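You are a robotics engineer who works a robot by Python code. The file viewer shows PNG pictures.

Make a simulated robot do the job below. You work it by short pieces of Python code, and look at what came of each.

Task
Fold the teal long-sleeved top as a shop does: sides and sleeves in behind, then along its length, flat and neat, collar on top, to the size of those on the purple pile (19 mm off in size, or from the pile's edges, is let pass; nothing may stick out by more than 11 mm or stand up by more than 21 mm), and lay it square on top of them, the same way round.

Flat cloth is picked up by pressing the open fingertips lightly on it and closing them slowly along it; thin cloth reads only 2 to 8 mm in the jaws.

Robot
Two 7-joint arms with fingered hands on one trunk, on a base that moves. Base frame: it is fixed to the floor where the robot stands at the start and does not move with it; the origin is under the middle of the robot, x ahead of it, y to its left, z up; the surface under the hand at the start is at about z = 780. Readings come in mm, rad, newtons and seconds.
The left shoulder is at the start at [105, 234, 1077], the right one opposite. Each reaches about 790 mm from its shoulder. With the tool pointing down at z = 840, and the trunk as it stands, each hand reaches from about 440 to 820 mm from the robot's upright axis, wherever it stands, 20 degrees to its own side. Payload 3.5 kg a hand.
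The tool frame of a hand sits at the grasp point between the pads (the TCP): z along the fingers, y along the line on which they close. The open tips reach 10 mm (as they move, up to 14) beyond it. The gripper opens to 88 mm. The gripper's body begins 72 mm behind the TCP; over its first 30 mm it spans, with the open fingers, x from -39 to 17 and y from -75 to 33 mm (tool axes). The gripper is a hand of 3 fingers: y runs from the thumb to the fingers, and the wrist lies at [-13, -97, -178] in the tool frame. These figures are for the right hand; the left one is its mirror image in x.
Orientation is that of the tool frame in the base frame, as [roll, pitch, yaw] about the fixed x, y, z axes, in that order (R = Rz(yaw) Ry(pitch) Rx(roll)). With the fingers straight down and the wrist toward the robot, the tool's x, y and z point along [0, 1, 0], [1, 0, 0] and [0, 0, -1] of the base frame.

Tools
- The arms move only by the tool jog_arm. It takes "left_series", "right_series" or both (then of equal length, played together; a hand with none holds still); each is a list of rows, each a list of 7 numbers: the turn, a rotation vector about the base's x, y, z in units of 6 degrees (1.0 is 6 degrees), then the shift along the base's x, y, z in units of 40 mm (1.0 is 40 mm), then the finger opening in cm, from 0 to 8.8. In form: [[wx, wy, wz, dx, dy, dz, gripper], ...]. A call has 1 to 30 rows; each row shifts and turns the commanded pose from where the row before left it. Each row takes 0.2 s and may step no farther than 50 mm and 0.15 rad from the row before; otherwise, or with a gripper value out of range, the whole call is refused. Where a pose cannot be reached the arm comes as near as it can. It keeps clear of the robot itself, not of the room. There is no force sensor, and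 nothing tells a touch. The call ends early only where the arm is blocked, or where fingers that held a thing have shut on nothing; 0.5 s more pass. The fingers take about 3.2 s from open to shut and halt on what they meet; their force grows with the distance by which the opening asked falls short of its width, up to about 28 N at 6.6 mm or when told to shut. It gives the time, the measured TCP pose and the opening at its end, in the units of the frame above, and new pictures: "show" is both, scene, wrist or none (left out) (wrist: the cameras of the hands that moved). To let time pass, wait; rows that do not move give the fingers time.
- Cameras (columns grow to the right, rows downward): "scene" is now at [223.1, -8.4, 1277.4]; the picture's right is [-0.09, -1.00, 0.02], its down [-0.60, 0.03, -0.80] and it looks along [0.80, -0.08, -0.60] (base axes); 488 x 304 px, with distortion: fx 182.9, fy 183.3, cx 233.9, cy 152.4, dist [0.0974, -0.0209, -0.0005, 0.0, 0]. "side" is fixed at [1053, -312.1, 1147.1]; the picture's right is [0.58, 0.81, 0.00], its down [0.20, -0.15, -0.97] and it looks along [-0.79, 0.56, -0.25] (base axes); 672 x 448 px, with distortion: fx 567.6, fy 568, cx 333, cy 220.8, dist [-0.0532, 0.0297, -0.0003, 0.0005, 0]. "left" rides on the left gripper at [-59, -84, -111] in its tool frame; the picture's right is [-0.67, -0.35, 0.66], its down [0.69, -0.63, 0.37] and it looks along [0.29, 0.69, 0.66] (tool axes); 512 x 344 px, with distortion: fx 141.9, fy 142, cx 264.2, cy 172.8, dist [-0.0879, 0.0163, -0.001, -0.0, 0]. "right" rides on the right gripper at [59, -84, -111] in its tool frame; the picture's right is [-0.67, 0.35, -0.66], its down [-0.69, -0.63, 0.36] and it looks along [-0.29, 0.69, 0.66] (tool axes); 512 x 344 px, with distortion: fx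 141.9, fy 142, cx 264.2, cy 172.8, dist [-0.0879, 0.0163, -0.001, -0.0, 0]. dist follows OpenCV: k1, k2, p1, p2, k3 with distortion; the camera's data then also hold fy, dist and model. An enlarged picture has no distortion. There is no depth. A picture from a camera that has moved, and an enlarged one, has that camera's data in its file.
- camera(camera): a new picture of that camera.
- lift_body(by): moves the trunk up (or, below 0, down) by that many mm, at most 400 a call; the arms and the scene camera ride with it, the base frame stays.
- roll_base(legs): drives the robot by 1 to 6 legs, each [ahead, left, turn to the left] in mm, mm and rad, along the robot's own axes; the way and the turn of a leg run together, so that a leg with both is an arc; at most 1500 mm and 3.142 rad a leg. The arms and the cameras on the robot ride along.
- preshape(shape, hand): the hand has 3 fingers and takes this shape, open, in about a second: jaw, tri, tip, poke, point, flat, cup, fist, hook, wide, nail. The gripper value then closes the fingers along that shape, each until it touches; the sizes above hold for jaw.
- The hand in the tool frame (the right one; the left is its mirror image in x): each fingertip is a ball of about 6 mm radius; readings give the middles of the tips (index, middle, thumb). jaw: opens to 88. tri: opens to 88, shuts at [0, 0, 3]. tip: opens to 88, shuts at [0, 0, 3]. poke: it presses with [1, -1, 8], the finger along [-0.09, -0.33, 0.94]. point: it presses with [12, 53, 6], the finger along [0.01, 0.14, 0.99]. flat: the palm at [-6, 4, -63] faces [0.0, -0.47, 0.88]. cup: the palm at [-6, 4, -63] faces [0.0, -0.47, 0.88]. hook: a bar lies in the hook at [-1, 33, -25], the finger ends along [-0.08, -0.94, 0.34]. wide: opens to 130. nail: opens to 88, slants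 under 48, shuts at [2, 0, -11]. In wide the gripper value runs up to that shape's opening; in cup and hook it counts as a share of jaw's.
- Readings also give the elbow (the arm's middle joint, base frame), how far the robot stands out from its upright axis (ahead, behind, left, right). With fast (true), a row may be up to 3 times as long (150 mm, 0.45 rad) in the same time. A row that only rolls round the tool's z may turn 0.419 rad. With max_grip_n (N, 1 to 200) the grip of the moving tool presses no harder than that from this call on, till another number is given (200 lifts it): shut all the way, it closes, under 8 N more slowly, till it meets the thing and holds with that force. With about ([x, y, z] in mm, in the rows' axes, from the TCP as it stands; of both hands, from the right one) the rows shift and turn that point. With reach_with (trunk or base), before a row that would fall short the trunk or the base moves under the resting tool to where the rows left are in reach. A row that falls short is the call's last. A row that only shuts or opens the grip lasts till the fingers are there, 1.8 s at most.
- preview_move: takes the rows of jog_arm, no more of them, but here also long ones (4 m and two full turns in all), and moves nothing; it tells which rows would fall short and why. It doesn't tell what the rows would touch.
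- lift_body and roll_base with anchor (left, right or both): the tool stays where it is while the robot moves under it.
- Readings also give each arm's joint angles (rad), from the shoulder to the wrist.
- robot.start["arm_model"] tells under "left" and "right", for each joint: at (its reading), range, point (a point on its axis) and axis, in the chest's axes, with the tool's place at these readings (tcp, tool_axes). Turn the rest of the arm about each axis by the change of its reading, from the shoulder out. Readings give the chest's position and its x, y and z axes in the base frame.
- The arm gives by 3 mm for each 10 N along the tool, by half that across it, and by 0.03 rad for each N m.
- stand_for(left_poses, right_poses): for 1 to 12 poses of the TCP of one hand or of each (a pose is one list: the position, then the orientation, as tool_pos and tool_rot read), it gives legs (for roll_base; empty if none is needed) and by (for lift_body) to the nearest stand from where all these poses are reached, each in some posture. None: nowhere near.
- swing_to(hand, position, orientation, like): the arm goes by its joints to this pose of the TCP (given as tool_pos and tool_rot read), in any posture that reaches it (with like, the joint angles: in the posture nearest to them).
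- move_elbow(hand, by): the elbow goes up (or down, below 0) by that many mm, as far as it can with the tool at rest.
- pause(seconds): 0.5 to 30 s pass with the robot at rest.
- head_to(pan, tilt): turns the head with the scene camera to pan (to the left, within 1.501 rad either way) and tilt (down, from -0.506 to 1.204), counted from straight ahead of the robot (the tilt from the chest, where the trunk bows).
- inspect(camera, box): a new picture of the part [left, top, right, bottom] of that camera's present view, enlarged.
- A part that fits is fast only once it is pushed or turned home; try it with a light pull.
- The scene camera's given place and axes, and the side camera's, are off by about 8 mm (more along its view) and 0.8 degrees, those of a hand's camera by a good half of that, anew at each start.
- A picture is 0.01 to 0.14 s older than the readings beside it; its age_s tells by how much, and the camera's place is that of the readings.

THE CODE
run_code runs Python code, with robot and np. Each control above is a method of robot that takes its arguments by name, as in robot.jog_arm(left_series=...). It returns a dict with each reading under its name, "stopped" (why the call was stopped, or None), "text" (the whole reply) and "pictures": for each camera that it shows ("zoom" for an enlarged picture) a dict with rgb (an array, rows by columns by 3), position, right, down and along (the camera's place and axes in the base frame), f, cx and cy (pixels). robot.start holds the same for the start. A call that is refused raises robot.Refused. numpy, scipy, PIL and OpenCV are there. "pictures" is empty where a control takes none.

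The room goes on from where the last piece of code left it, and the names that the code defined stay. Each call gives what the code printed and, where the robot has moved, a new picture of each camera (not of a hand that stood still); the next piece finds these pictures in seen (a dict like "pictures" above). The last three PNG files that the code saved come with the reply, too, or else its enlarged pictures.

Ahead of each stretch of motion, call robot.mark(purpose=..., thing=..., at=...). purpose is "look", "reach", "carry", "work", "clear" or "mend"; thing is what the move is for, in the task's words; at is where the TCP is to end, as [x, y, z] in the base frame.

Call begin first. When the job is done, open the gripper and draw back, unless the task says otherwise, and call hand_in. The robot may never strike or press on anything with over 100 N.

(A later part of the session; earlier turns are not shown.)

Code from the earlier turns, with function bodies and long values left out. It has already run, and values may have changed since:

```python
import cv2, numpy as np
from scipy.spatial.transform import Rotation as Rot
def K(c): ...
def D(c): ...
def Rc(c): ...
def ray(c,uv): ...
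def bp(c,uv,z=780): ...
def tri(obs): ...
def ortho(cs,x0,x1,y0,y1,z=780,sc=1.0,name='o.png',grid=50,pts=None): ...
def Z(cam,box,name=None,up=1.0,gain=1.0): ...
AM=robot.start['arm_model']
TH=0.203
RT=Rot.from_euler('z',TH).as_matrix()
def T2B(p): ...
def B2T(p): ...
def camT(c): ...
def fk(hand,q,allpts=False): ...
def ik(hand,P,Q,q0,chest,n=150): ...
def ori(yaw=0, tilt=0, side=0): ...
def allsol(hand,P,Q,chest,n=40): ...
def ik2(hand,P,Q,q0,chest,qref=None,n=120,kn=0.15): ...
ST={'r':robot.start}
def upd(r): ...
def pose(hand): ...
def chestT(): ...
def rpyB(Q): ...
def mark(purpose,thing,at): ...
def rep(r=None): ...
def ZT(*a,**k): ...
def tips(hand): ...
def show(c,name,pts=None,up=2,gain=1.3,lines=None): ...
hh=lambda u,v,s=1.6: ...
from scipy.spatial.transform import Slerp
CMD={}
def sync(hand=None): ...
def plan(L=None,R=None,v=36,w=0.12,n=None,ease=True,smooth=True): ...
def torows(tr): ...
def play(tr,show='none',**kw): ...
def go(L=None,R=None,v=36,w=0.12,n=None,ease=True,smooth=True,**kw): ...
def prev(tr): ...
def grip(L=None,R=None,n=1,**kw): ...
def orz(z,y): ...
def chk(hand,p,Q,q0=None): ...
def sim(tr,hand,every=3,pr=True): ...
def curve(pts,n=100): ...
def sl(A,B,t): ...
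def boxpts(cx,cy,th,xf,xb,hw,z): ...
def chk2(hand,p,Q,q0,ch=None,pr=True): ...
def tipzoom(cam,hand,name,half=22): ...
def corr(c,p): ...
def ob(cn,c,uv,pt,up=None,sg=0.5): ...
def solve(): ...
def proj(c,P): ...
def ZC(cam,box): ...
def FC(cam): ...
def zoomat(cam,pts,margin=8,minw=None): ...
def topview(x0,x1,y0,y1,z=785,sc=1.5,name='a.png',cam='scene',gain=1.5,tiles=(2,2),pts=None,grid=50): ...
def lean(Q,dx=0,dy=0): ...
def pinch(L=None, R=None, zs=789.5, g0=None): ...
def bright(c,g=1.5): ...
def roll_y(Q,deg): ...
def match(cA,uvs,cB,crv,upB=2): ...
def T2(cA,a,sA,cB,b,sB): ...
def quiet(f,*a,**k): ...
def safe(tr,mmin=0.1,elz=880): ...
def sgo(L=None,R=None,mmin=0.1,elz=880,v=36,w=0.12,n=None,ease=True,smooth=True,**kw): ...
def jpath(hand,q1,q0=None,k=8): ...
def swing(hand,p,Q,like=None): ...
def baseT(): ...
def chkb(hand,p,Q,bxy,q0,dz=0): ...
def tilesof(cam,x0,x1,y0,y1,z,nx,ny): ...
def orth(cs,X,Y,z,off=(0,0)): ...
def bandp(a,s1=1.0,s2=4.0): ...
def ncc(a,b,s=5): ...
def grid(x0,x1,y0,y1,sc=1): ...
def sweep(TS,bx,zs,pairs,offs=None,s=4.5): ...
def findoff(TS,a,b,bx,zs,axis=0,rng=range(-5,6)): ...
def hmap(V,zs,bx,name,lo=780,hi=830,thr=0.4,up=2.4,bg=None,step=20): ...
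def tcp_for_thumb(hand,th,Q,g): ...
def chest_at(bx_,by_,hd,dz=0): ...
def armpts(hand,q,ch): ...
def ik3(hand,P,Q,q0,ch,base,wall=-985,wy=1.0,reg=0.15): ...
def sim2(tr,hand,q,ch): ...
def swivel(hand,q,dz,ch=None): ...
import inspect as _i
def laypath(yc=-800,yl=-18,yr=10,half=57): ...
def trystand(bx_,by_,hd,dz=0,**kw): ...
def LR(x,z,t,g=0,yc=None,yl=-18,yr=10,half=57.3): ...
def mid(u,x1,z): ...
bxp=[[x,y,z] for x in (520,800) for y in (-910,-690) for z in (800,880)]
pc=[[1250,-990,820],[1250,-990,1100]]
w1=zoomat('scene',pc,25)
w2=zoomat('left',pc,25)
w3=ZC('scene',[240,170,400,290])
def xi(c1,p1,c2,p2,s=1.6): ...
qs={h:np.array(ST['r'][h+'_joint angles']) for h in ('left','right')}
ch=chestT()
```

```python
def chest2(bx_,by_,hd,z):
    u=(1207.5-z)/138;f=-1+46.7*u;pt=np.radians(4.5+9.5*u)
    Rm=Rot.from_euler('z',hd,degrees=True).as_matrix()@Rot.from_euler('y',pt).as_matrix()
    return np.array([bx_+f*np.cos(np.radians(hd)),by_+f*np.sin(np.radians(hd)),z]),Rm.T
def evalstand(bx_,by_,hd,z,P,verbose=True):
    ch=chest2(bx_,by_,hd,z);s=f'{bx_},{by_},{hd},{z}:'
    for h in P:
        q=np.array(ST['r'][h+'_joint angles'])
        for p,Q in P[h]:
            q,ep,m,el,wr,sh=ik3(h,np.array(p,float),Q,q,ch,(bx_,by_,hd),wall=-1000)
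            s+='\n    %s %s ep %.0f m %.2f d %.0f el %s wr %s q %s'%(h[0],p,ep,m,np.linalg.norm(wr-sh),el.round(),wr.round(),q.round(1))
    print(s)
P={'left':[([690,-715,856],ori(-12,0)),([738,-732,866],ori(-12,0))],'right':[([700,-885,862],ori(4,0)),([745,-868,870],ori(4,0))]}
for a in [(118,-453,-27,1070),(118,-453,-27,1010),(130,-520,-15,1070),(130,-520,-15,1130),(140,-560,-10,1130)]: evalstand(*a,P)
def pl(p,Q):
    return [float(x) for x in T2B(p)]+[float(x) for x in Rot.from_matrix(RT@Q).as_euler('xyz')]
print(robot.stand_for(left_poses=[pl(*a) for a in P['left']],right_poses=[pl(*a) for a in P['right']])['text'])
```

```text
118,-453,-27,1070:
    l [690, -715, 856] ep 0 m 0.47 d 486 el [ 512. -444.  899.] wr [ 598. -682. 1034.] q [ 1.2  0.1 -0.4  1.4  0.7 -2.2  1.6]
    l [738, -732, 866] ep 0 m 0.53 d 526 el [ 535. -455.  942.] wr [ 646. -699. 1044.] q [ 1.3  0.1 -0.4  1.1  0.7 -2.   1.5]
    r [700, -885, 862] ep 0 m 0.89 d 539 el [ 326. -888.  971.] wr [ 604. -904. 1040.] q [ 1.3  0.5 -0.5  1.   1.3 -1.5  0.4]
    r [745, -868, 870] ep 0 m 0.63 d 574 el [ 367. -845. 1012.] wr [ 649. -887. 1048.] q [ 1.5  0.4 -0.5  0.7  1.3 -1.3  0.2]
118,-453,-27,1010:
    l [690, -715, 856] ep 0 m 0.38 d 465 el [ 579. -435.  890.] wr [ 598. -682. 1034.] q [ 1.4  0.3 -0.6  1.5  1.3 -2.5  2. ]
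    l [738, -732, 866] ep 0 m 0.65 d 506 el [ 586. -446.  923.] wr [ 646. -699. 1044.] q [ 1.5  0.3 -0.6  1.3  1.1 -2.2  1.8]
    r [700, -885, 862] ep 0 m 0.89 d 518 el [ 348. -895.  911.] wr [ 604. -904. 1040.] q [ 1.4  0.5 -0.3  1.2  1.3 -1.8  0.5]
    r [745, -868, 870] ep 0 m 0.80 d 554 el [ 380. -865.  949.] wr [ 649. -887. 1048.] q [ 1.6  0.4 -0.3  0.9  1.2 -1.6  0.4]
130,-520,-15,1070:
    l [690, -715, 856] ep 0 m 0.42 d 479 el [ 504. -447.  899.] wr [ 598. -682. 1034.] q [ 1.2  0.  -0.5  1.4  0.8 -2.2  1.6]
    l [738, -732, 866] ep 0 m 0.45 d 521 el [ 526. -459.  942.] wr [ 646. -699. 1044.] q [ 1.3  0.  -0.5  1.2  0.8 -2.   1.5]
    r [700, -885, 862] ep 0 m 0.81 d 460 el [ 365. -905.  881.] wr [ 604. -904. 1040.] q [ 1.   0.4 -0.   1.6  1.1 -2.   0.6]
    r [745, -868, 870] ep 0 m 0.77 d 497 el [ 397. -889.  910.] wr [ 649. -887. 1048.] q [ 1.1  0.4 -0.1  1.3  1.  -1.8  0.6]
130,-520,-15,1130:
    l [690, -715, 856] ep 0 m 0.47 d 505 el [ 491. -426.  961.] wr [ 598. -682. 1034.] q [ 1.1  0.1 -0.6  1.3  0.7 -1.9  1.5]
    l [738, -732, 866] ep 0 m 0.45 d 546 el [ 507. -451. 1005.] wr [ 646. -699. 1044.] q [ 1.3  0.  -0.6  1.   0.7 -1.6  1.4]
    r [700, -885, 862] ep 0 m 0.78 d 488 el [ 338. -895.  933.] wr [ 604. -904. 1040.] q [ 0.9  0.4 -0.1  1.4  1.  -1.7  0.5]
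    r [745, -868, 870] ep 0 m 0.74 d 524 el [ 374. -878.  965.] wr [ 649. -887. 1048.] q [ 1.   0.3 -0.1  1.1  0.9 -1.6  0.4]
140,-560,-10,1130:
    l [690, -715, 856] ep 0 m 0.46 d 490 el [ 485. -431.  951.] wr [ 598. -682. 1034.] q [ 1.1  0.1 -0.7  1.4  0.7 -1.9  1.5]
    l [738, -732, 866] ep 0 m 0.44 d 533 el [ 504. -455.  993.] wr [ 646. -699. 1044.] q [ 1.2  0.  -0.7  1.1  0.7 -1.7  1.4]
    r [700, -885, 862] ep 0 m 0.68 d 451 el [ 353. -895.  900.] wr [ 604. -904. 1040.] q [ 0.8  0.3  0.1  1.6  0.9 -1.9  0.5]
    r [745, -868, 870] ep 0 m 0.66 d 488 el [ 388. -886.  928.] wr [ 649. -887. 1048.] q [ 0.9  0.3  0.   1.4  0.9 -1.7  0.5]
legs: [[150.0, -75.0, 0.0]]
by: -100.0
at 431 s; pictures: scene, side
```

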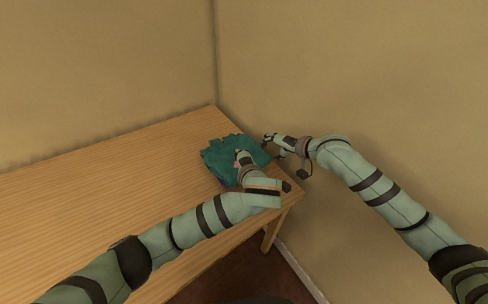

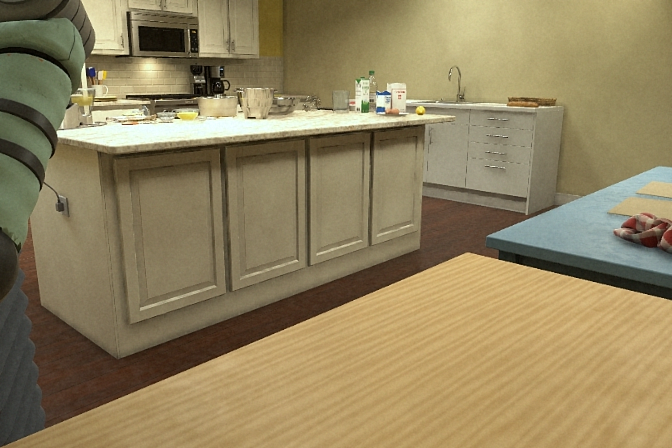

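```python
mark('reach','shoulders of the teal top',[690,-800,860])
L=[([570,-730,975],ori(-18,15),4.5),([635,-712,975],ori(-14,4),4.5)];R=[([570,-868,975],ori(6,15),4.5),([635,-886,975],ori(0,4),4.5)]
tr=plan(L,R,v=22,w=0.07)
for h in tr:
    o=sim2(tr,h,np.array(ST['r'][h+'_joint angles']),chestT());print(h,'ely',min(a[4][1] for a in o),'wy',min(a[5][1] for a in o))
if safe(tr): play(tr)
rep()
z2=zoomat('scene',bxp,3);zl=zoomat('left',bxp,3);zr=zoomat('right',bxp,3)
show(z2,'a.png',None,up=2.2,gain=1.7);show(zl,'b.png',None,up=2,gain=2.2);show(zr,'c.png',None,up=2,gain=2)
```

```text
left ely -409.23447400125065 wy -680.4202987442487
right ely -917.8553549940892 wy -898.6500504774833
left max ep 0.0 er 0.000 min margin 0.39 min elbow z 997 end q [ 1.03  0.09 -0.6   1.39  0.72 -2.06  1.71] el [ 479. -409. 1046.]
right max ep 0.0 er 0.000 min margin 0.70 min elbow z 1010 end q [ 1.05  0.55 -0.54  1.19  1.24 -1.32  0.42] el [ 244. -890. 1089.]
rows 8 OK
left at [ 635.6 -711.2  975. ] err [0.6 0.8 0. ] 0.005 w 43.7 t 433.8
right at [ 635.2 -886.   975.1] err [0.2 0.  0.1] 0.004 w 43.7 t 433.8
t 433.8 stopped None
left [ 635.6 -711.2  975. ] y [ 0.97 -0.25  0.07] z [ 0.07 -0.02 -1.  ] w 43.7 q [ 1.02  0.1  -0.6   1.42  0.74 -2.09  1.72] el [ 481. -406. 1043.]
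right [ 635.2 -886.   975.1] y [1.   0.   0.07] z [ 0.07  0.   -1.  ] w 43.7 q [ 1.04  0.57 -0.54  1.23  1.25 -1.33  0.44] el [ 242. -892. 1088.]
at 434 s; pictures: scene, right, left, side, a.png, b.png, c.png
```

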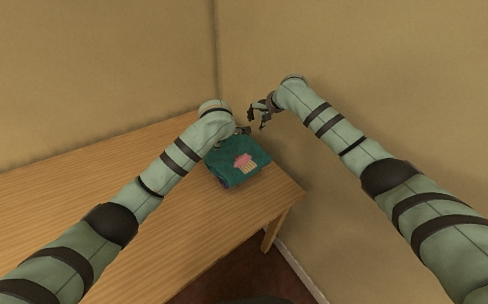

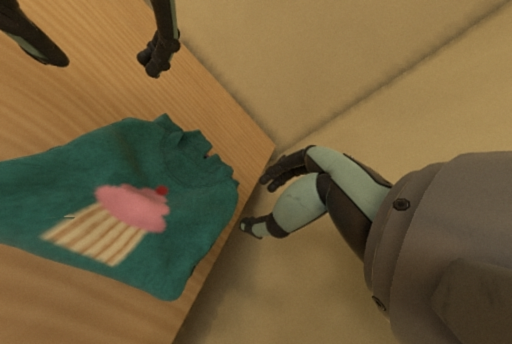

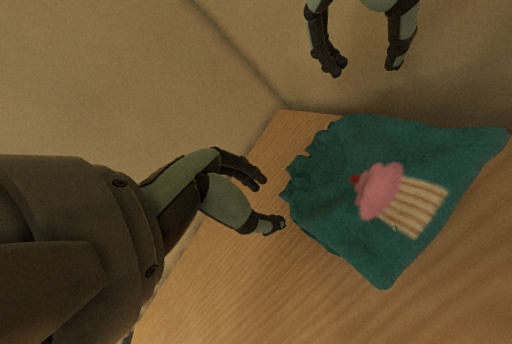

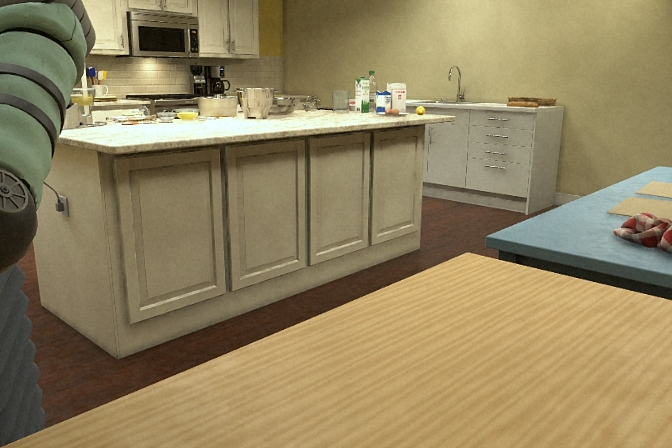

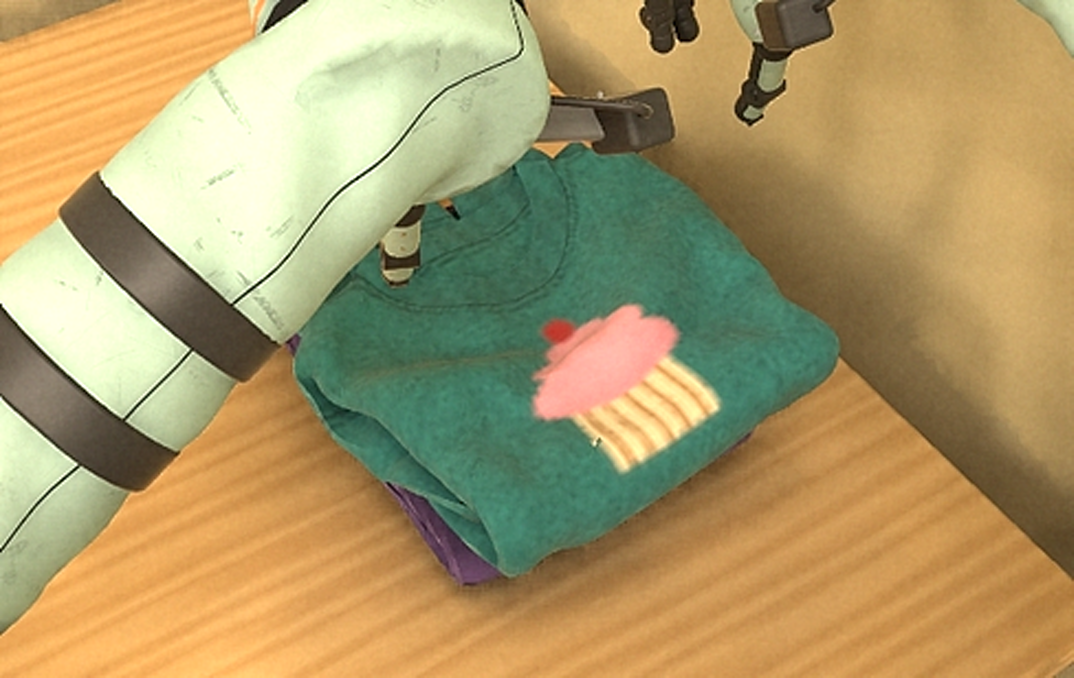

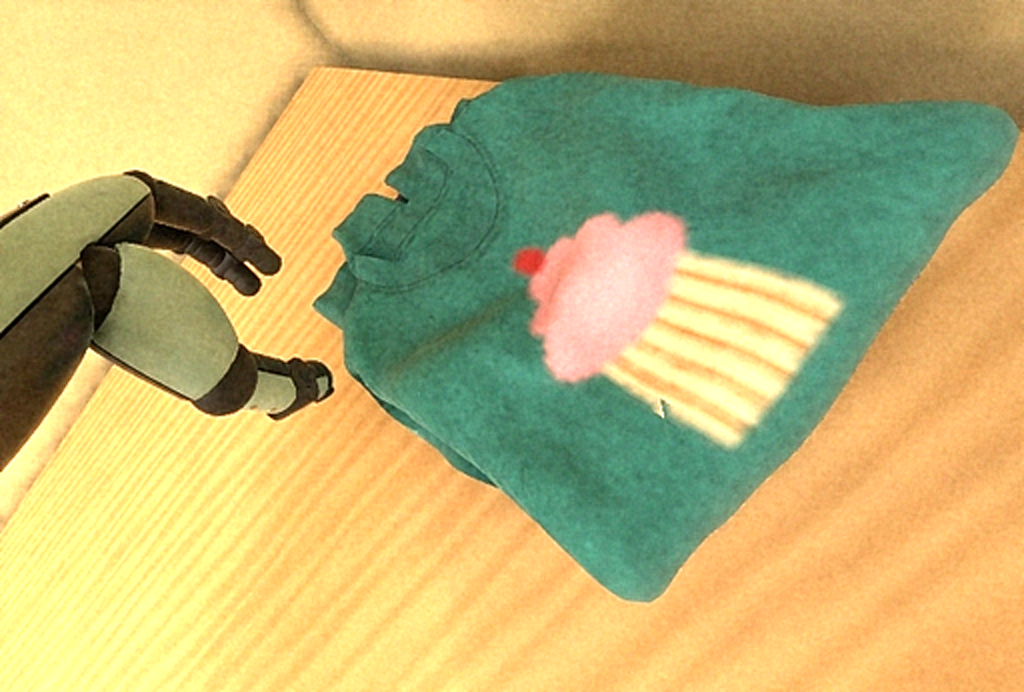

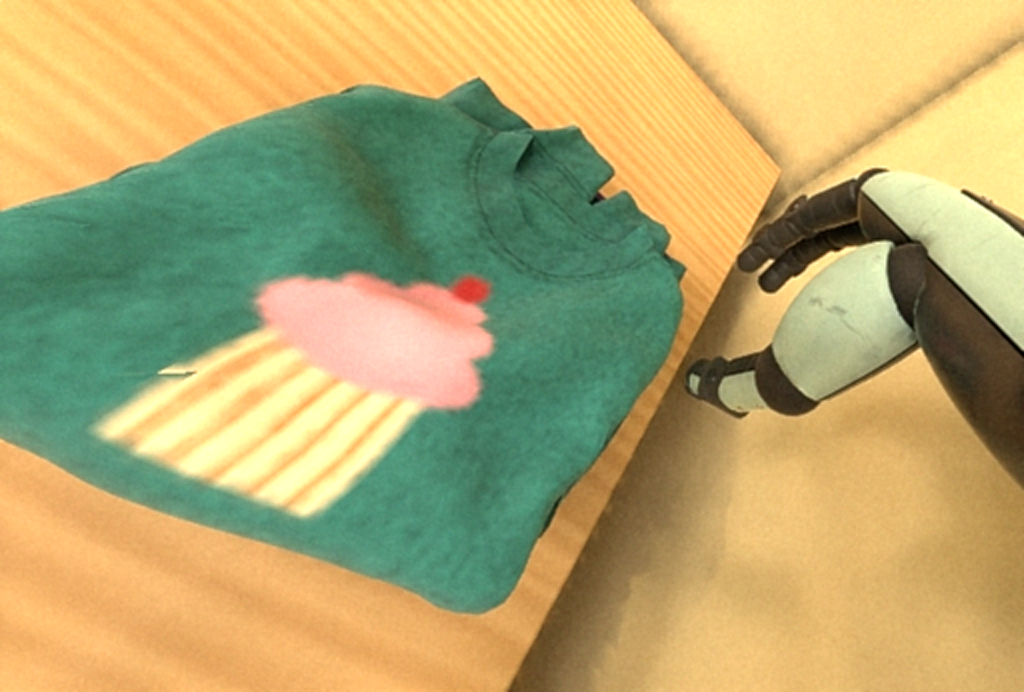

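```python
bx=(500,800,-940,-660);zs=np.arange(816,905,2.0)
TS={'scene':tilesof('scene',*bx,(830,880),2,2),'left':tilesof('left',*bx,(840,880),3,3),'right':tilesof('right',*bx,(840,880),3,3)}
print({k:v[0]['position'].round() for k,v in TS.items()})
bb=(560,700,-880,-720)
o1=findoff(TS,'left','right',bb,zs[::1],0,range(-4,5))
V=sweep(TS,bx,zs,[('left','right'),('left','scene'),('right','scene')],{'right':(-o1*-1*0,0)})
X,Y=grid(*bx)
H=hmap(V,zs,bx,'a.png',lo=800,hi=900,bg=orth(TS['left'],X,Y,862),thr=.45,up=3,step=20)
ortho([dict(c,rgb=np.clip(c['rgb']*2.3,0,255).astype(np.uint8)) for c in TS['left']],*bx,z=862,sc=3,name='b.png',grid=20)
ortho([dict(c,rgb=np.clip(c['rgb']*2.0,0,255).astype(np.uint8)) for c in TS['right']],*bx,z=862,sc=3,name='c.png',grid=20)
```

```text
{'scene': array([ 242., -523., 1402.]), 'left': array([ 526., -748., 1082.]), 'right': array([ 542., -825., 1084.])}
left right {-4: np.float32(0.317), -3: np.float32(0.37), -2: np.float32(0.493), -1: np.float32(0.641), 0: np.float32(0.668), 1: np.float32(0.54), 2: np.float32(0.397), 3: np.float32(0.327), 4: np.float32(0.298)}
at 434 s; pictures: a.png, b.png, c.png
```

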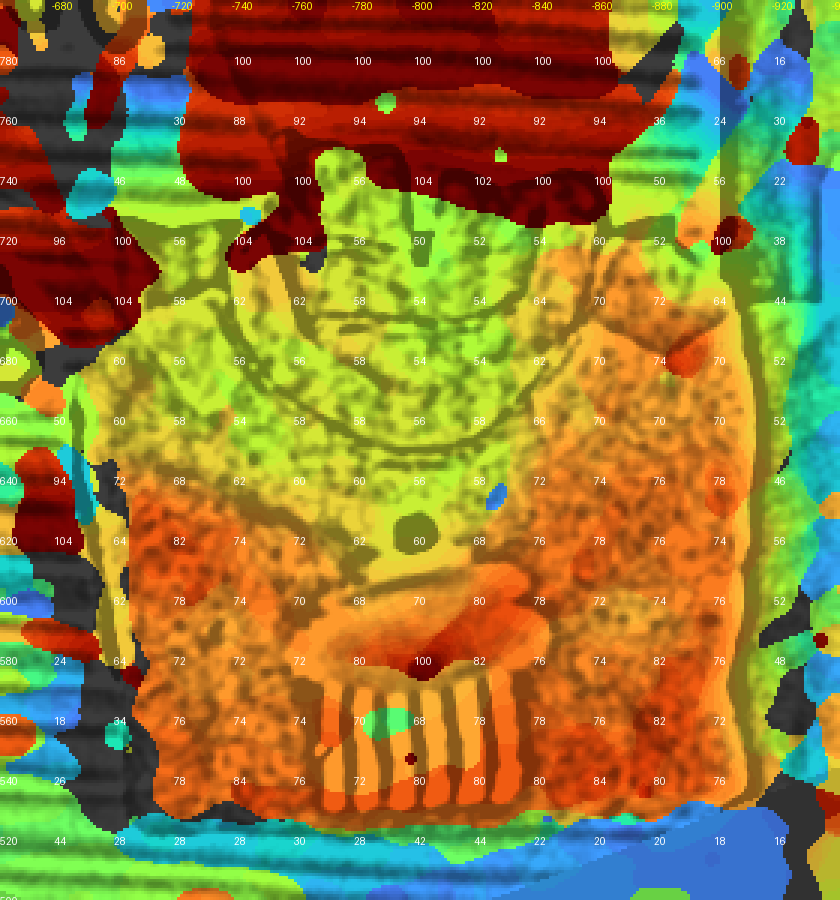

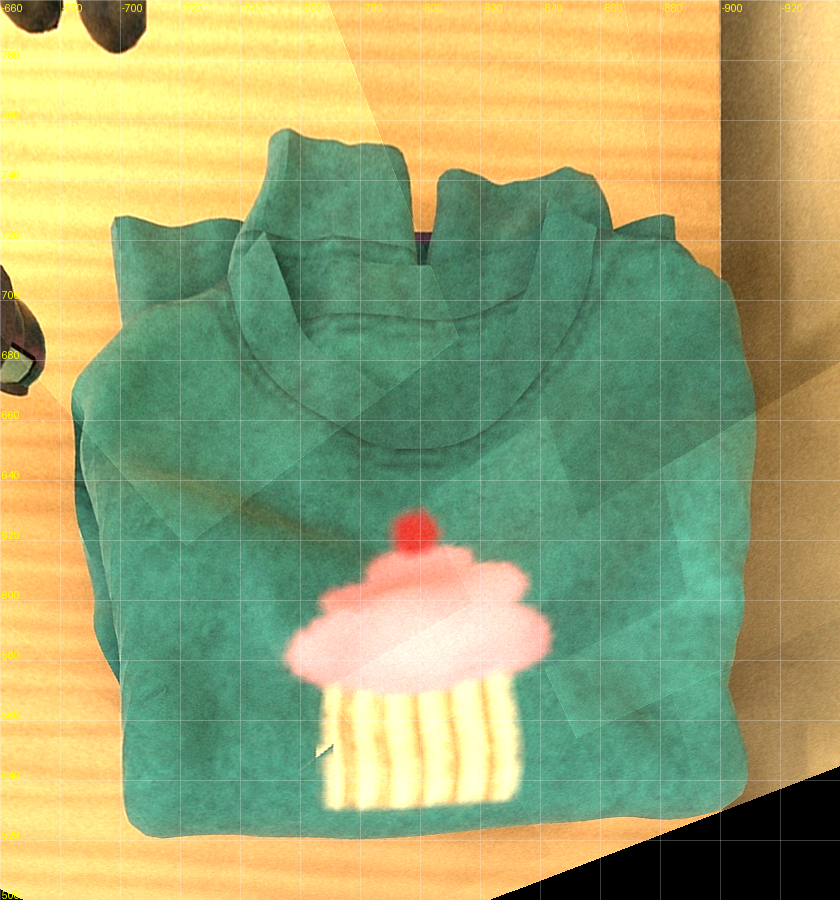

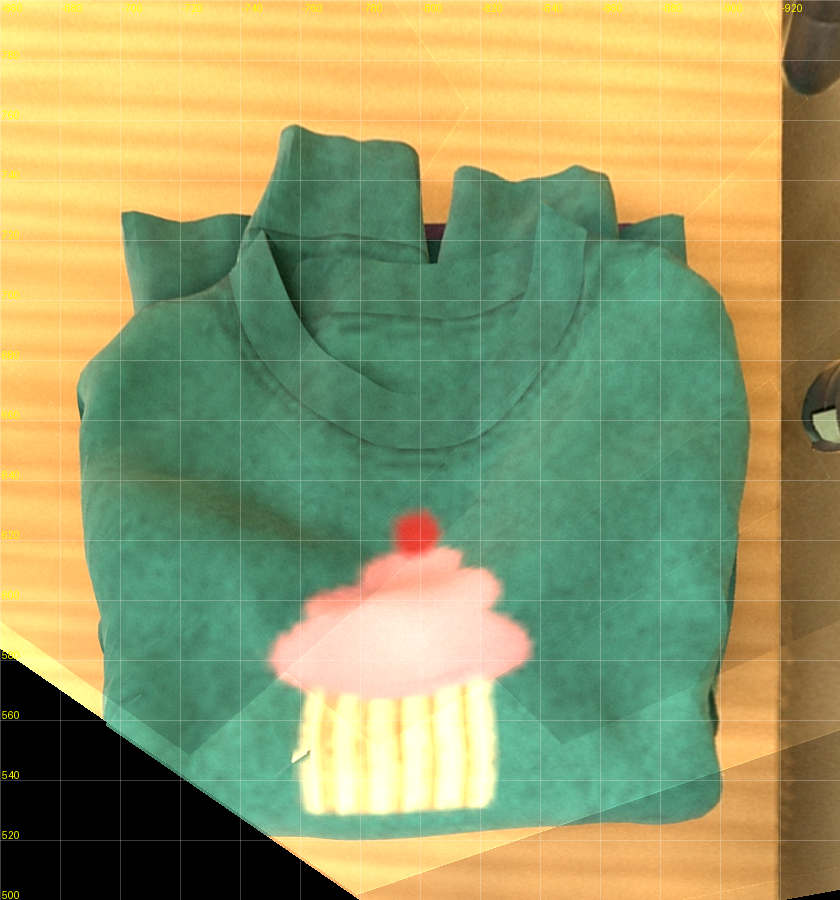

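```python
def simstand(bx_,by_,hd,z,P,anchor=True,sw={}):
    ch0=chestT();b,h0=baseT();h0=np.degrees(h0-TH);z0=ch0[0][2]
    s=f'{bx_},{by_},{hd},{z}:'
    for h in P:
        q=np.array(ST['r'][h+'_joint angles']);p0,Q0=CMD[h]
        if h in sw: q=swivel(h,q,sw[h]); q=q[0] if isinstance(q,tuple) else q
        for u in np.linspace(0,1,9)[1:]:
            ch=chest2(b[0]+(bx_-b[0])*u,b[1]+(by_-b[1])*u,h0+(hd-h0)*u,z0+(z-z0)*u)
            q,ep,er,m,el=ik2(h,p0,Q0,q,ch,None,n=18,kn=0.05)
        s+='\n  %s after move el %s'%(h,el.round())
        for p,Q in P[h]:
            sl=Slerp([0,1],Rot.from_matrix([Q0,Q]));mm=9;ez=9e9;ey=9e9
            for u in np.linspace(0,1,9)[1:]:
                q,ep,er,m,el=ik2(h,p0+(np.array(p)-p0)*u,sl(u).as_matrix(),q,ch,None,n=18,kn=0.05);mm=min(mm,m);ez=min(ez,el[2]);ey=min(ey,el[1])
            p0,Q0=np.array(p,float),Q;_,_,sh,el,wr=armpts(h,q,ch)
            s+='\n    %s ep %.0f m %.2f d %.0f minz %.0f miny %.0f el %s wr %s q %s'%(p,ep,mm,np.linalg.norm(wr-sh),ez,ey,el.round(),wr.round(),q.round(1))
    print(s)
P={'left':[([665,-692,858],ori(-80,22)),([708,-715,868],ori(-80,22))],'right':[([702,-884,862],ori(-5,-5)),([742,-868,870],ori(-5,0))]}
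for a in [(118,-453,-27.3,1070),(118,-453,-27.3,1020),(130,-500,-16,1120)]: simstand(*a,P)
```

```text
118,-453,-27.3,1070:
  left after move el [ 479. -499.  923.]
    [665, -692, 858] ep 0 m 0.25 d 426 minz 877 miny -464 el [ 550. -290.  877.] wr [ 650. -536.  987.] q [ 0.9  0.5 -0.4  1.7  1.3 -1.2  0.2]
    [708, -715, 868] ep 0 m 0.82 d 470 minz 879 miny -320 el [ 565. -320.  900.] wr [ 693. -559.  997.] q [ 1.   0.5 -0.4  1.5  1.4 -1.2  0. ]
  right after move el [ 281. -943. 1002.]
    [702, -884, 862] ep 0 m 0.88 d 549 minz 989 miny -938 el [ 338. -881.  992.] wr [ 620. -890. 1048.] q [ 1.4  0.5 -0.6  0.9  1.3 -1.5  0.6]
    [742, -868, 870] ep 0 m 0.73 d 566 minz 994 miny -878 el [ 360. -854. 1008.] wr [ 644. -872. 1048.] q [ 1.5  0.4 -0.6  0.8  1.2 -1.3  0.5]
118,-453,-27.3,1020:
  left after move el [ 450. -551.  899.]
    [665, -692, 858] ep 0 m 0.11 d 402 minz 796 miny -532 el [ 530. -358.  796.] wr [ 650. -536.  987.] q [ 1.   0.3 -0.1  1.8  1.3 -1.7  0.3]
    [708, -715, 868] ep 0 m 0.69 d 448 minz 799 miny -375 el [ 553. -375.  825.] wr [ 693. -559.  997.] q [ 1.1  0.3 -0.1  1.6  1.3 -1.6  0.1]
  right after move el [ 299. -956.  979.]
    [702, -884, 862] ep 0 m 0.96 d 532 minz 956 miny -951 el [ 348. -903.  956.] wr [ 620. -890. 1048.] q [ 1.5  0.6 -0.6  1.1  1.4 -1.7  0.7]
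    [742, -868, 870] ep 0 m 0.88 d 549 minz 957 miny -900 el [ 369. -879.  968.] wr [ 644. -872. 1048.] q [ 1.6  0.5 -0.6  0.9  1.3 -1.5  0.6]
130,-500,-16,1120:
  left after move el [ 490. -449.  972.]
    [665, -692, 858] ep 0 m 0.49 d 466 minz 949 miny -414 el [ 528. -278.  955.] wr [ 650. -536.  987.] q [ 1.   0.5 -0.8  1.5  1.4 -0.9 -0.1]
    [708, -715, 868] ep 0 m 0.84 d 509 minz 958 miny -317 el [ 540. -317.  975.] wr [ 693. -559.  997.] q [ 1.1  0.4 -0.8  1.3  1.6 -0.9 -0.2]
  right after move el [ 287. -999. 1021.]
    [702, -884, 862] ep 0 m 0.76 d 501 minz 993 miny -993 el [ 343. -941.  993.] wr [ 620. -890. 1048.] q [ 1.1  0.7 -0.5  1.3  1.2 -1.5  0.8]
    [742, -868, 870] ep 0 m 1.00 d 519 minz 994 miny -939 el [ 365. -920. 1000.] wr [ 644. -872. 1048.] q [ 1.1  0.6 -0.6  1.2  1.1 -1.4  0.8]
at 434 s; pictures: none, as the robot has not moved
```

```python
P={'left':[([665,-692,858],ori(-60,22)),([708,-715,868],ori(-60,22))],'right':[([702,-884,862],ori(-5,-5)),([742,-868,870],ori(-5,0)),([560,-860,880],ori(0,20))]}
for a in [(130,-497,-10,1207.5),(130,-480,-10,1207.5),(130,-480,-13,1160)]:
    simstand(*a,P,sw={'right':-45})
```

```text
130,-497,-10,1207.5:
  left after move el [ 458. -405. 1075.]
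    [665, -692, 858] ep 0 m 0.43 d 518 minz 1053 miny -384 el [ 485. -297. 1064.] wr [ 598. -550.  987.] q [ 1.1  0.3 -1.3  1.2  0.7 -0.4  0.7]
    [708, -715, 868] ep 0 m 0.62 d 557 minz 1069 miny -354 el [ 499. -354. 1117.] wr [ 641. -573.  997.] q [ 1.3  0.2 -1.6  0.9  1.1 -0.1  0.5]
  right after move el [ 287. -882.  987.]
    [702, -884, 862] ep 0 m 0.78 d 531 minz 988 miny -879 el [ 337. -856. 1013.] wr [ 620. -890. 1048.] q [ 0.8  0.4 -0.   1.1  0.8 -1.5  0.4]
    [742, -868, 870] ep 0 m 0.76 d 547 minz 1015 miny -855 el [ 359. -845. 1031.] wr [ 644. -872. 1048.] q [ 0.9  0.4 -0.1  1.   0.7 -1.3  0.4]
    [560, -860, 880] ep 0 m 0.52 d 367 minz 934 miny -875 el [ 132. -875.  934.] wr [ 408. -873. 1014.] q [ 0.1  0.5 -0.   2.   0.7 -1.1  0.4]
130,-480,-10,1207.5:
  left after move el [ 456. -403. 1086.]
    [665, -692, 858] ep 0 m 0.39 d 527 minz 1059 miny -383 el [ 485. -299. 1068.] wr [ 598. -550.  987.] q [ 1.1  0.3 -1.3  1.1  0.7 -0.4  0.7]
    [708, -715, 868] ep 0 m 0.54 d 567 minz 1074 miny -366 el [ 494. -366. 1132.] wr [ 641. -573.  997.] q [ 1.4  0.1 -1.8  0.8  1.3 -0.   0.5]
  right after move el [ 285. -873.  991.]
    [702, -884, 862] ep 0 m 0.80 d 535 minz 992 miny -869 el [ 338. -845. 1018.] wr [ 620. -890. 1048.] q [ 0.8  0.4 -0.   1.1  0.8 -1.4  0.4]
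    [742, -868, 870] ep 0 m 0.77 d 552 minz 1020 miny -843 el [ 360. -833. 1036.] wr [ 644. -872. 1048.] q [ 0.9  0.4 -0.1  0.9  0.8 -1.2  0.3]
    [560, -860, 880] ep 0 m 0.54 d 373 minz 936 miny -862 el [ 132. -861.  936.] wr [ 408. -873. 1014.] q [ 0.1  0.5  0.   2.   0.8 -1.1  0.3]
130,-480,-13,1160:
  left after move el [ 479. -415. 1032.]
    [665, -692, 858] ep 0 m 0.43 d 482 minz 1003 miny -392 el [ 510. -277. 1007.] wr [ 598. -550.  987.] q [ 1.1  0.4 -1.1  1.4  0.7 -0.7  0.7]
    [708, -715, 868] ep 0 m 0.75 d 523 minz 1011 miny -315 el [ 523. -315. 1040.] wr [ 641. -573.  997.] q [ 1.2  0.3 -1.1  1.2  0.9 -0.5  0.6]
  right after move el [ 308. -880.  959.]
    [702, -884, 862] ep 0 m 0.80 d 518 minz 959 miny -877 el [ 344. -854.  975.] wr [ 620. -890. 1048.] q [ 0.9  0.4 -0.   1.2  0.9 -1.6  0.5]
    [742, -868, 870] ep 0 m 0.78 d 534 minz 977 miny -853 el [ 364. -844.  991.] wr [ 644. -872. 1048.] q [ 1.   0.4 -0.1  1.1  0.8 -1.4  0.4]
    [560, -860, 880] ep 0 m 0.42 d 345 minz 890 miny -871 el [ 149. -870.  890.] wr [ 408. -873. 1014.] q [ 0.2  0.5  0.   2.1  0.9 -1.3  0.4]
at 434 s; pictures: none, as the robot has not moved
```

```python
r=upd(robot.move_elbow(hand='right',by=-50));sync();rep()
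q=np.array(ST['r']['right_joint angles'])
simstand(130,-497,-10,1207.5,{'right':[([702,-884,862],ori(-15,-12)),([745,-868,880],ori(-10,0))]})
```

```text
t 435.0 stopped None
left [ 635.6 -711.1  975. ] y [ 0.97 -0.25  0.07] z [ 0.07 -0.02 -1.  ] w 43.7 q [ 1.02  0.1  -0.6   1.42  0.74 -2.09  1.72] el [ 481. -406. 1043.]
right [ 635.2 -885.4  974.9] y [1.   0.   0.07] z [ 0.07  0.   -1.  ] w 43.7 q [ 0.95  0.22  0.01  1.22  0.94 -1.62  0.25] el [ 268. -820. 1039.]
130,-497,-10,1207.5:
  right after move el [ 293. -864.  981.]
    [702, -884, 862] ep 0 m 0.72 d 546 minz 983 miny -861 el [ 360. -839. 1029.] wr [ 643. -881. 1056.] q [ 0.9  0.3  0.   1.   0.7 -1.6  0.6]
    [745, -868, 880] ep 0 m 0.72 d 545 minz 1029 miny -839 el [ 362. -838. 1032.] wr [ 647. -864. 1058.] q [ 0.9  0.3 -0.1  1.   0.7 -1.3  0.5]
at 435 s; pictures: scene, side
```

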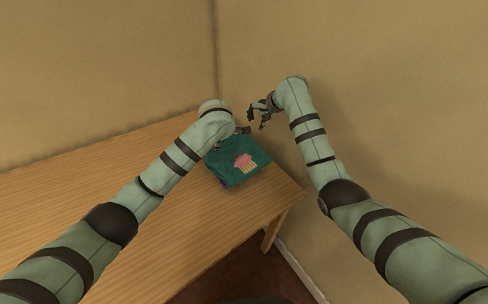

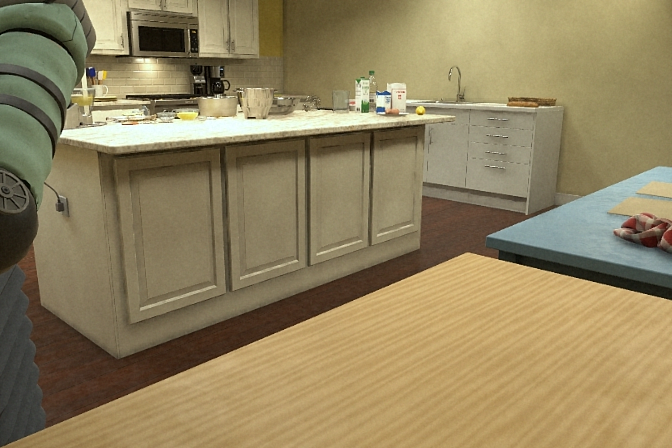

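```python
b,h0=baseT();th0=h0-TH
tgt=np.array([128,-495.]);hd=np.radians(-10.5);phi=hd-th0
d=tgt-b;a=-th0-phi/2
leg=np.array([[np.cos(a),-np.sin(a)],[np.sin(a),np.cos(a)]])@d/np.sinc(phi/2/np.pi)
print(leg,phi)
r=upd(robot.roll_base(legs=[[float(leg[0]),float(leg[1]),float(phi)]],anchor='both'));sync();print(r['stopped'])
rep();print(baseT(),np.degrees(baseT()[1]-TH))
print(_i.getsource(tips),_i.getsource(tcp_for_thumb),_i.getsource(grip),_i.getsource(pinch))
print(tips('left'),tips('right'))
```

```text
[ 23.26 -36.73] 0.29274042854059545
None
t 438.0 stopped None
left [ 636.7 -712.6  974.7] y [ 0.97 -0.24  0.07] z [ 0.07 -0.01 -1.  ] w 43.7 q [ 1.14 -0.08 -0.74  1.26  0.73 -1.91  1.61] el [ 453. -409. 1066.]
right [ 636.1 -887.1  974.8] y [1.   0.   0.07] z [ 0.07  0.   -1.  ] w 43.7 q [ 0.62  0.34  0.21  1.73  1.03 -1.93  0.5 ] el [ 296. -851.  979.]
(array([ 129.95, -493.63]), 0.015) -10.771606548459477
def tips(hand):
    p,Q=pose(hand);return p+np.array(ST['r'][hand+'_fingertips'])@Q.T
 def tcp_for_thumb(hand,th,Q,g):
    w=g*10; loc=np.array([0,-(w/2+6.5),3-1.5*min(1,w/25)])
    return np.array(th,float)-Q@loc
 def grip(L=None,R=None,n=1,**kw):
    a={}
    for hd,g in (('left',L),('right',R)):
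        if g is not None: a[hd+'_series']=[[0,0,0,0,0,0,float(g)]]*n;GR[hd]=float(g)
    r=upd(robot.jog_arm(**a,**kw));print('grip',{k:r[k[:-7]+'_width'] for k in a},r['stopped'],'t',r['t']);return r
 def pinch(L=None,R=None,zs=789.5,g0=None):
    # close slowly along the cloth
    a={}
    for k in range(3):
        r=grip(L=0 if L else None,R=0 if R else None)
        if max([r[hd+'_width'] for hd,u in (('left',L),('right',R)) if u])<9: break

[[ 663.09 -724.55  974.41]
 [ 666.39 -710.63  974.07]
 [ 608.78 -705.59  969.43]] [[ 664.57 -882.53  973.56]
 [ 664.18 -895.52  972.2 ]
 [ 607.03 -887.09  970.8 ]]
at 438 s; pictures: scene, side
```

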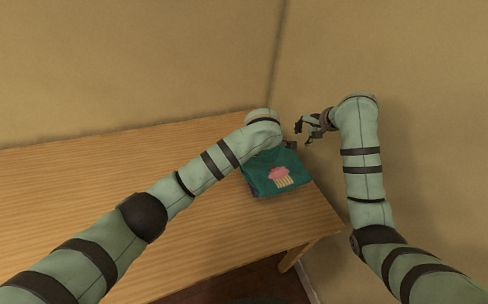

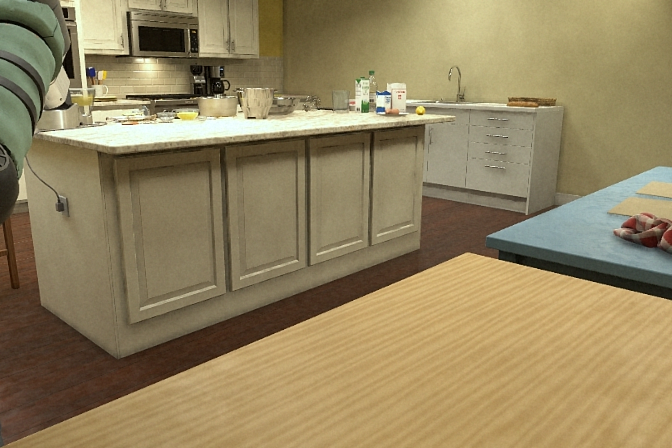

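```python
def tcp_for_fing(hand,f,Q,g):
    w=g*10;loc=np.array([2 if hand=='left' else -2,w/2+6,2.7]);return np.array(f,float)-Q@loc
def wallchk(tr):
    for h in tr:
        o=sim2(tr,h,np.array(ST['r'][h+'_joint angles']),chestT())
        ey=min(a[4][1] for a in o);wy=min(a[5][1] for a in o)
        if h=='right': print('right elbow y %.0f wrist y %.0f'%(ey,wy))
        if ey<-925 or wy<-935: return False
    return True
def wgo(L=None,R=None,v=20,w=0.09,n=None,ease=True,mmin=0.1,elz=880,smooth=True,**kw):
    tr=plan(L,R,v,w,n,ease,smooth)
    if not (wallchk(tr) and safe(tr,mmin,elz)): raise RuntimeError('not played')
    return play(tr,**kw)
QL=ori(-60,13);QR=ori(-12,-12)
pL=tcp_for_fing('left',[678,-713,859],QL,4.0);pR=tcp_for_fing('right',[720,-888,860],QR,3.5);print(pL,pR)
mark('reach','shoulders of the teal top',pL)
up=np.array([0,0,1.])
wgo([(pL+up*60,QL,4.0),(pL+up*27,QL,4.0)],[(pR+up*60,QR,3.5),(pR+up*27,QR,3.5)],v=18,w=0.11)
rep();print(tips('left'),tips('right'))
bl=[[x,y,z] for x in (600,750) for y in (-730,-660) for z in (825,885)]
br=[[x,y,z] for x in (650,750) for y in (-915,-840) for z in (840,890)]
z1=zoomat('left',bl,3);z2=zoomat('left',br,3);z3=zoomat('right',br,3)
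show(z1,'a.png',None,up=2,gain=2.3);show(z2,'b.png',None,up=2,gain=2.3);show(z3,'c.png',None,up=2,gain=2)
```

```text
[ 663.3  -691.53  855.78] [ 698.48 -881.38  867.53]
right elbow y -853 wrist y -899
left max ep 0.0 er 0.000 min margin 0.36 min elbow z 1051 end q [ 1.05  0.26 -0.98  1.22  0.98 -0.83  0.43] el [ 479. -312. 1051.]
right max ep 0.0 er 0.000 min margin 0.72 min elbow z 984 end q [ 0.88  0.32  0.05  1.06  0.78 -1.72  0.61] el [ 361. -839. 1031.]
rows 11 OK
left at [ 663.2 -691.3  882.7] err [-0.1  0.2 -0.1] 0.006 w 40.0 t 440.6
right at [ 699.  -881.2  894.5] err [ 0.5  0.2 -0. ] 0.003 w 35.6 t 440.6
t 440.6 stopped None
left [ 663.2 -691.3  882.7] y [ 0.49 -0.84  0.22] z [ 0.11 -0.2  -0.97] w 40.0 q [ 1.02  0.25 -0.94  1.24  0.96 -0.87  0.44] el [ 475. -310. 1045.]
right [ 699.  -881.2  894.5] y [ 0.96 -0.2  -0.21] z [-0.2   0.04 -0.98] w 35.6 q [ 0.87  0.31  0.08  1.1   0.77 -1.75  0.61] el [ 359. -834. 1028.]
[[ 670.61 -715.47  884.68]
 [ 684.46 -709.64  885.15]
 [ 651.42 -670.87  874.3 ]] [[ 722.12 -880.9   886.16]
 [ 719.62 -895.09  886.5 ]
 [ 674.7  -875.68  896.58]]
at 441 s; pictures: scene, right, left, side, a.png, b.png, c.png
```

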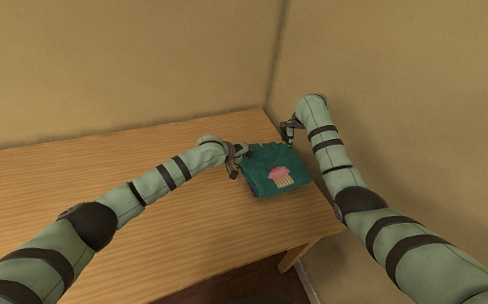

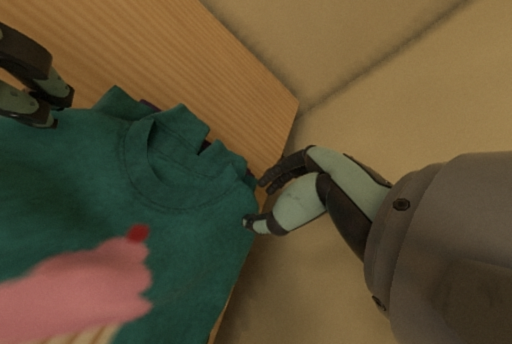

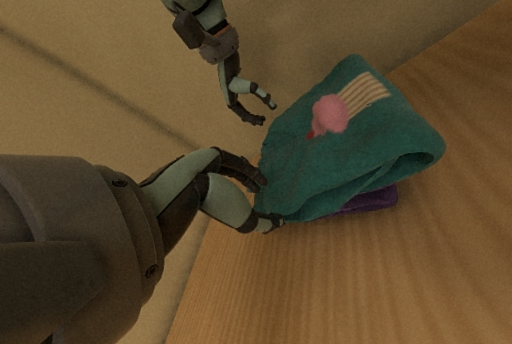

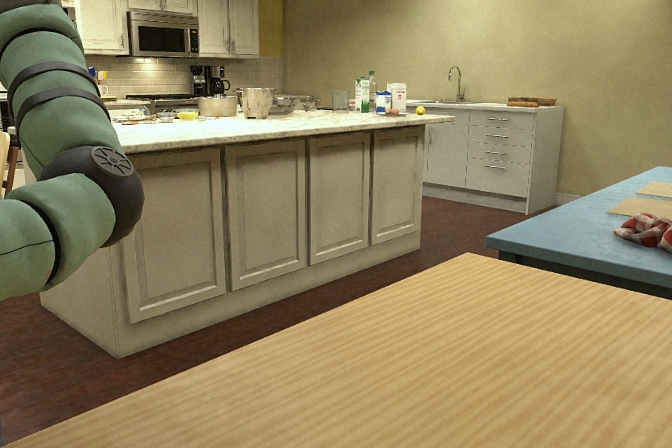

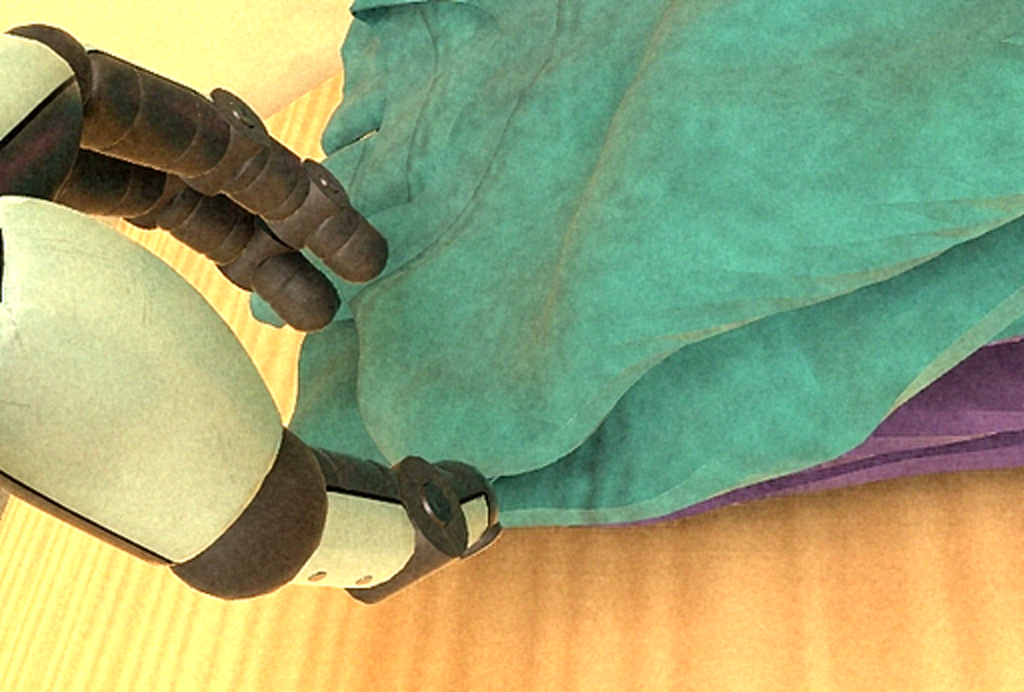

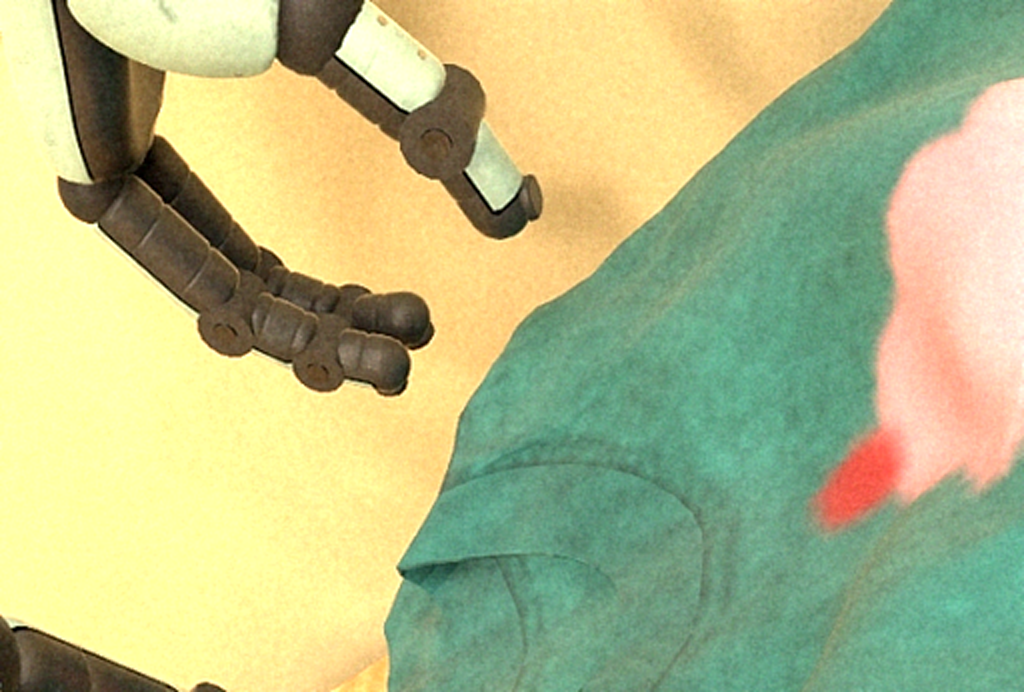

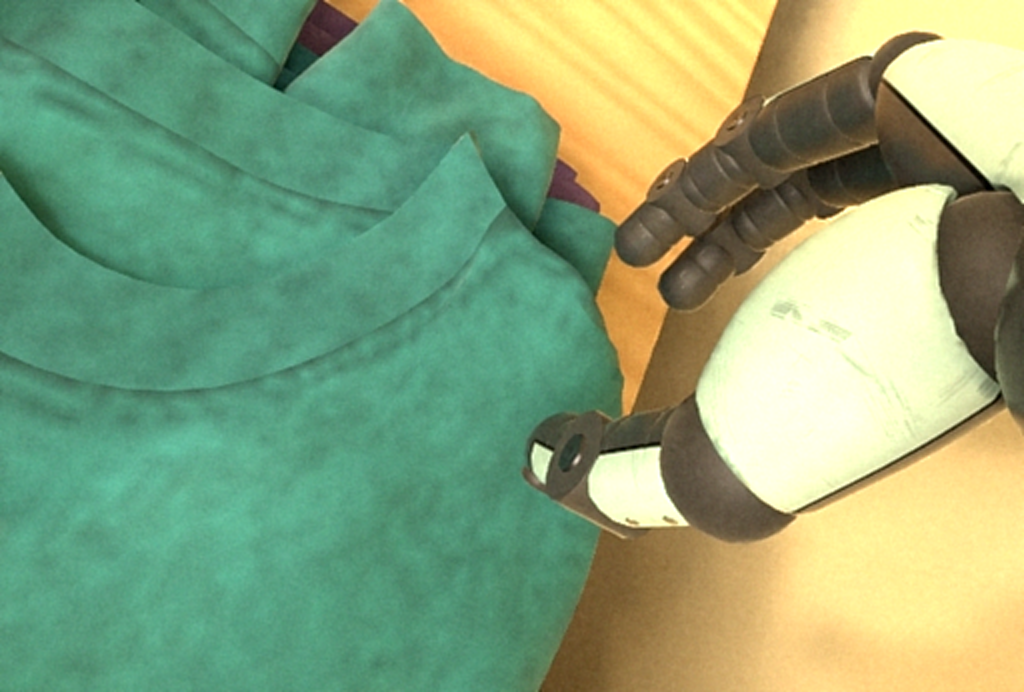

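```python
bs=[[x,y,z] for x in (520,750) for y in (-740,-660) for z in (815,885)]
z4=zoomat('scene',bs,2);z5=zoomat('left',bs,3)
tl=tips('left')-[0,0,27];trr=tips('right')-[0,0,27]
show(z4,'a.png',tl,up=2.2,gain=1.9);show(z5,'b.png',tl,up=2.2,gain=2.3)
show(z3,'c.png',np.r_[trr,trr-[0,0,6]],up=2,gain=2)
print(z4['position'],z5['position'],z3['position'])
```

```text
[ 269.27 -527.21 1401.62] [ 553.39 -625.93  974.26] [ 652.2  -808.73 1024.77]
at 441 s; pictures: a.png, b.png, c.png
```

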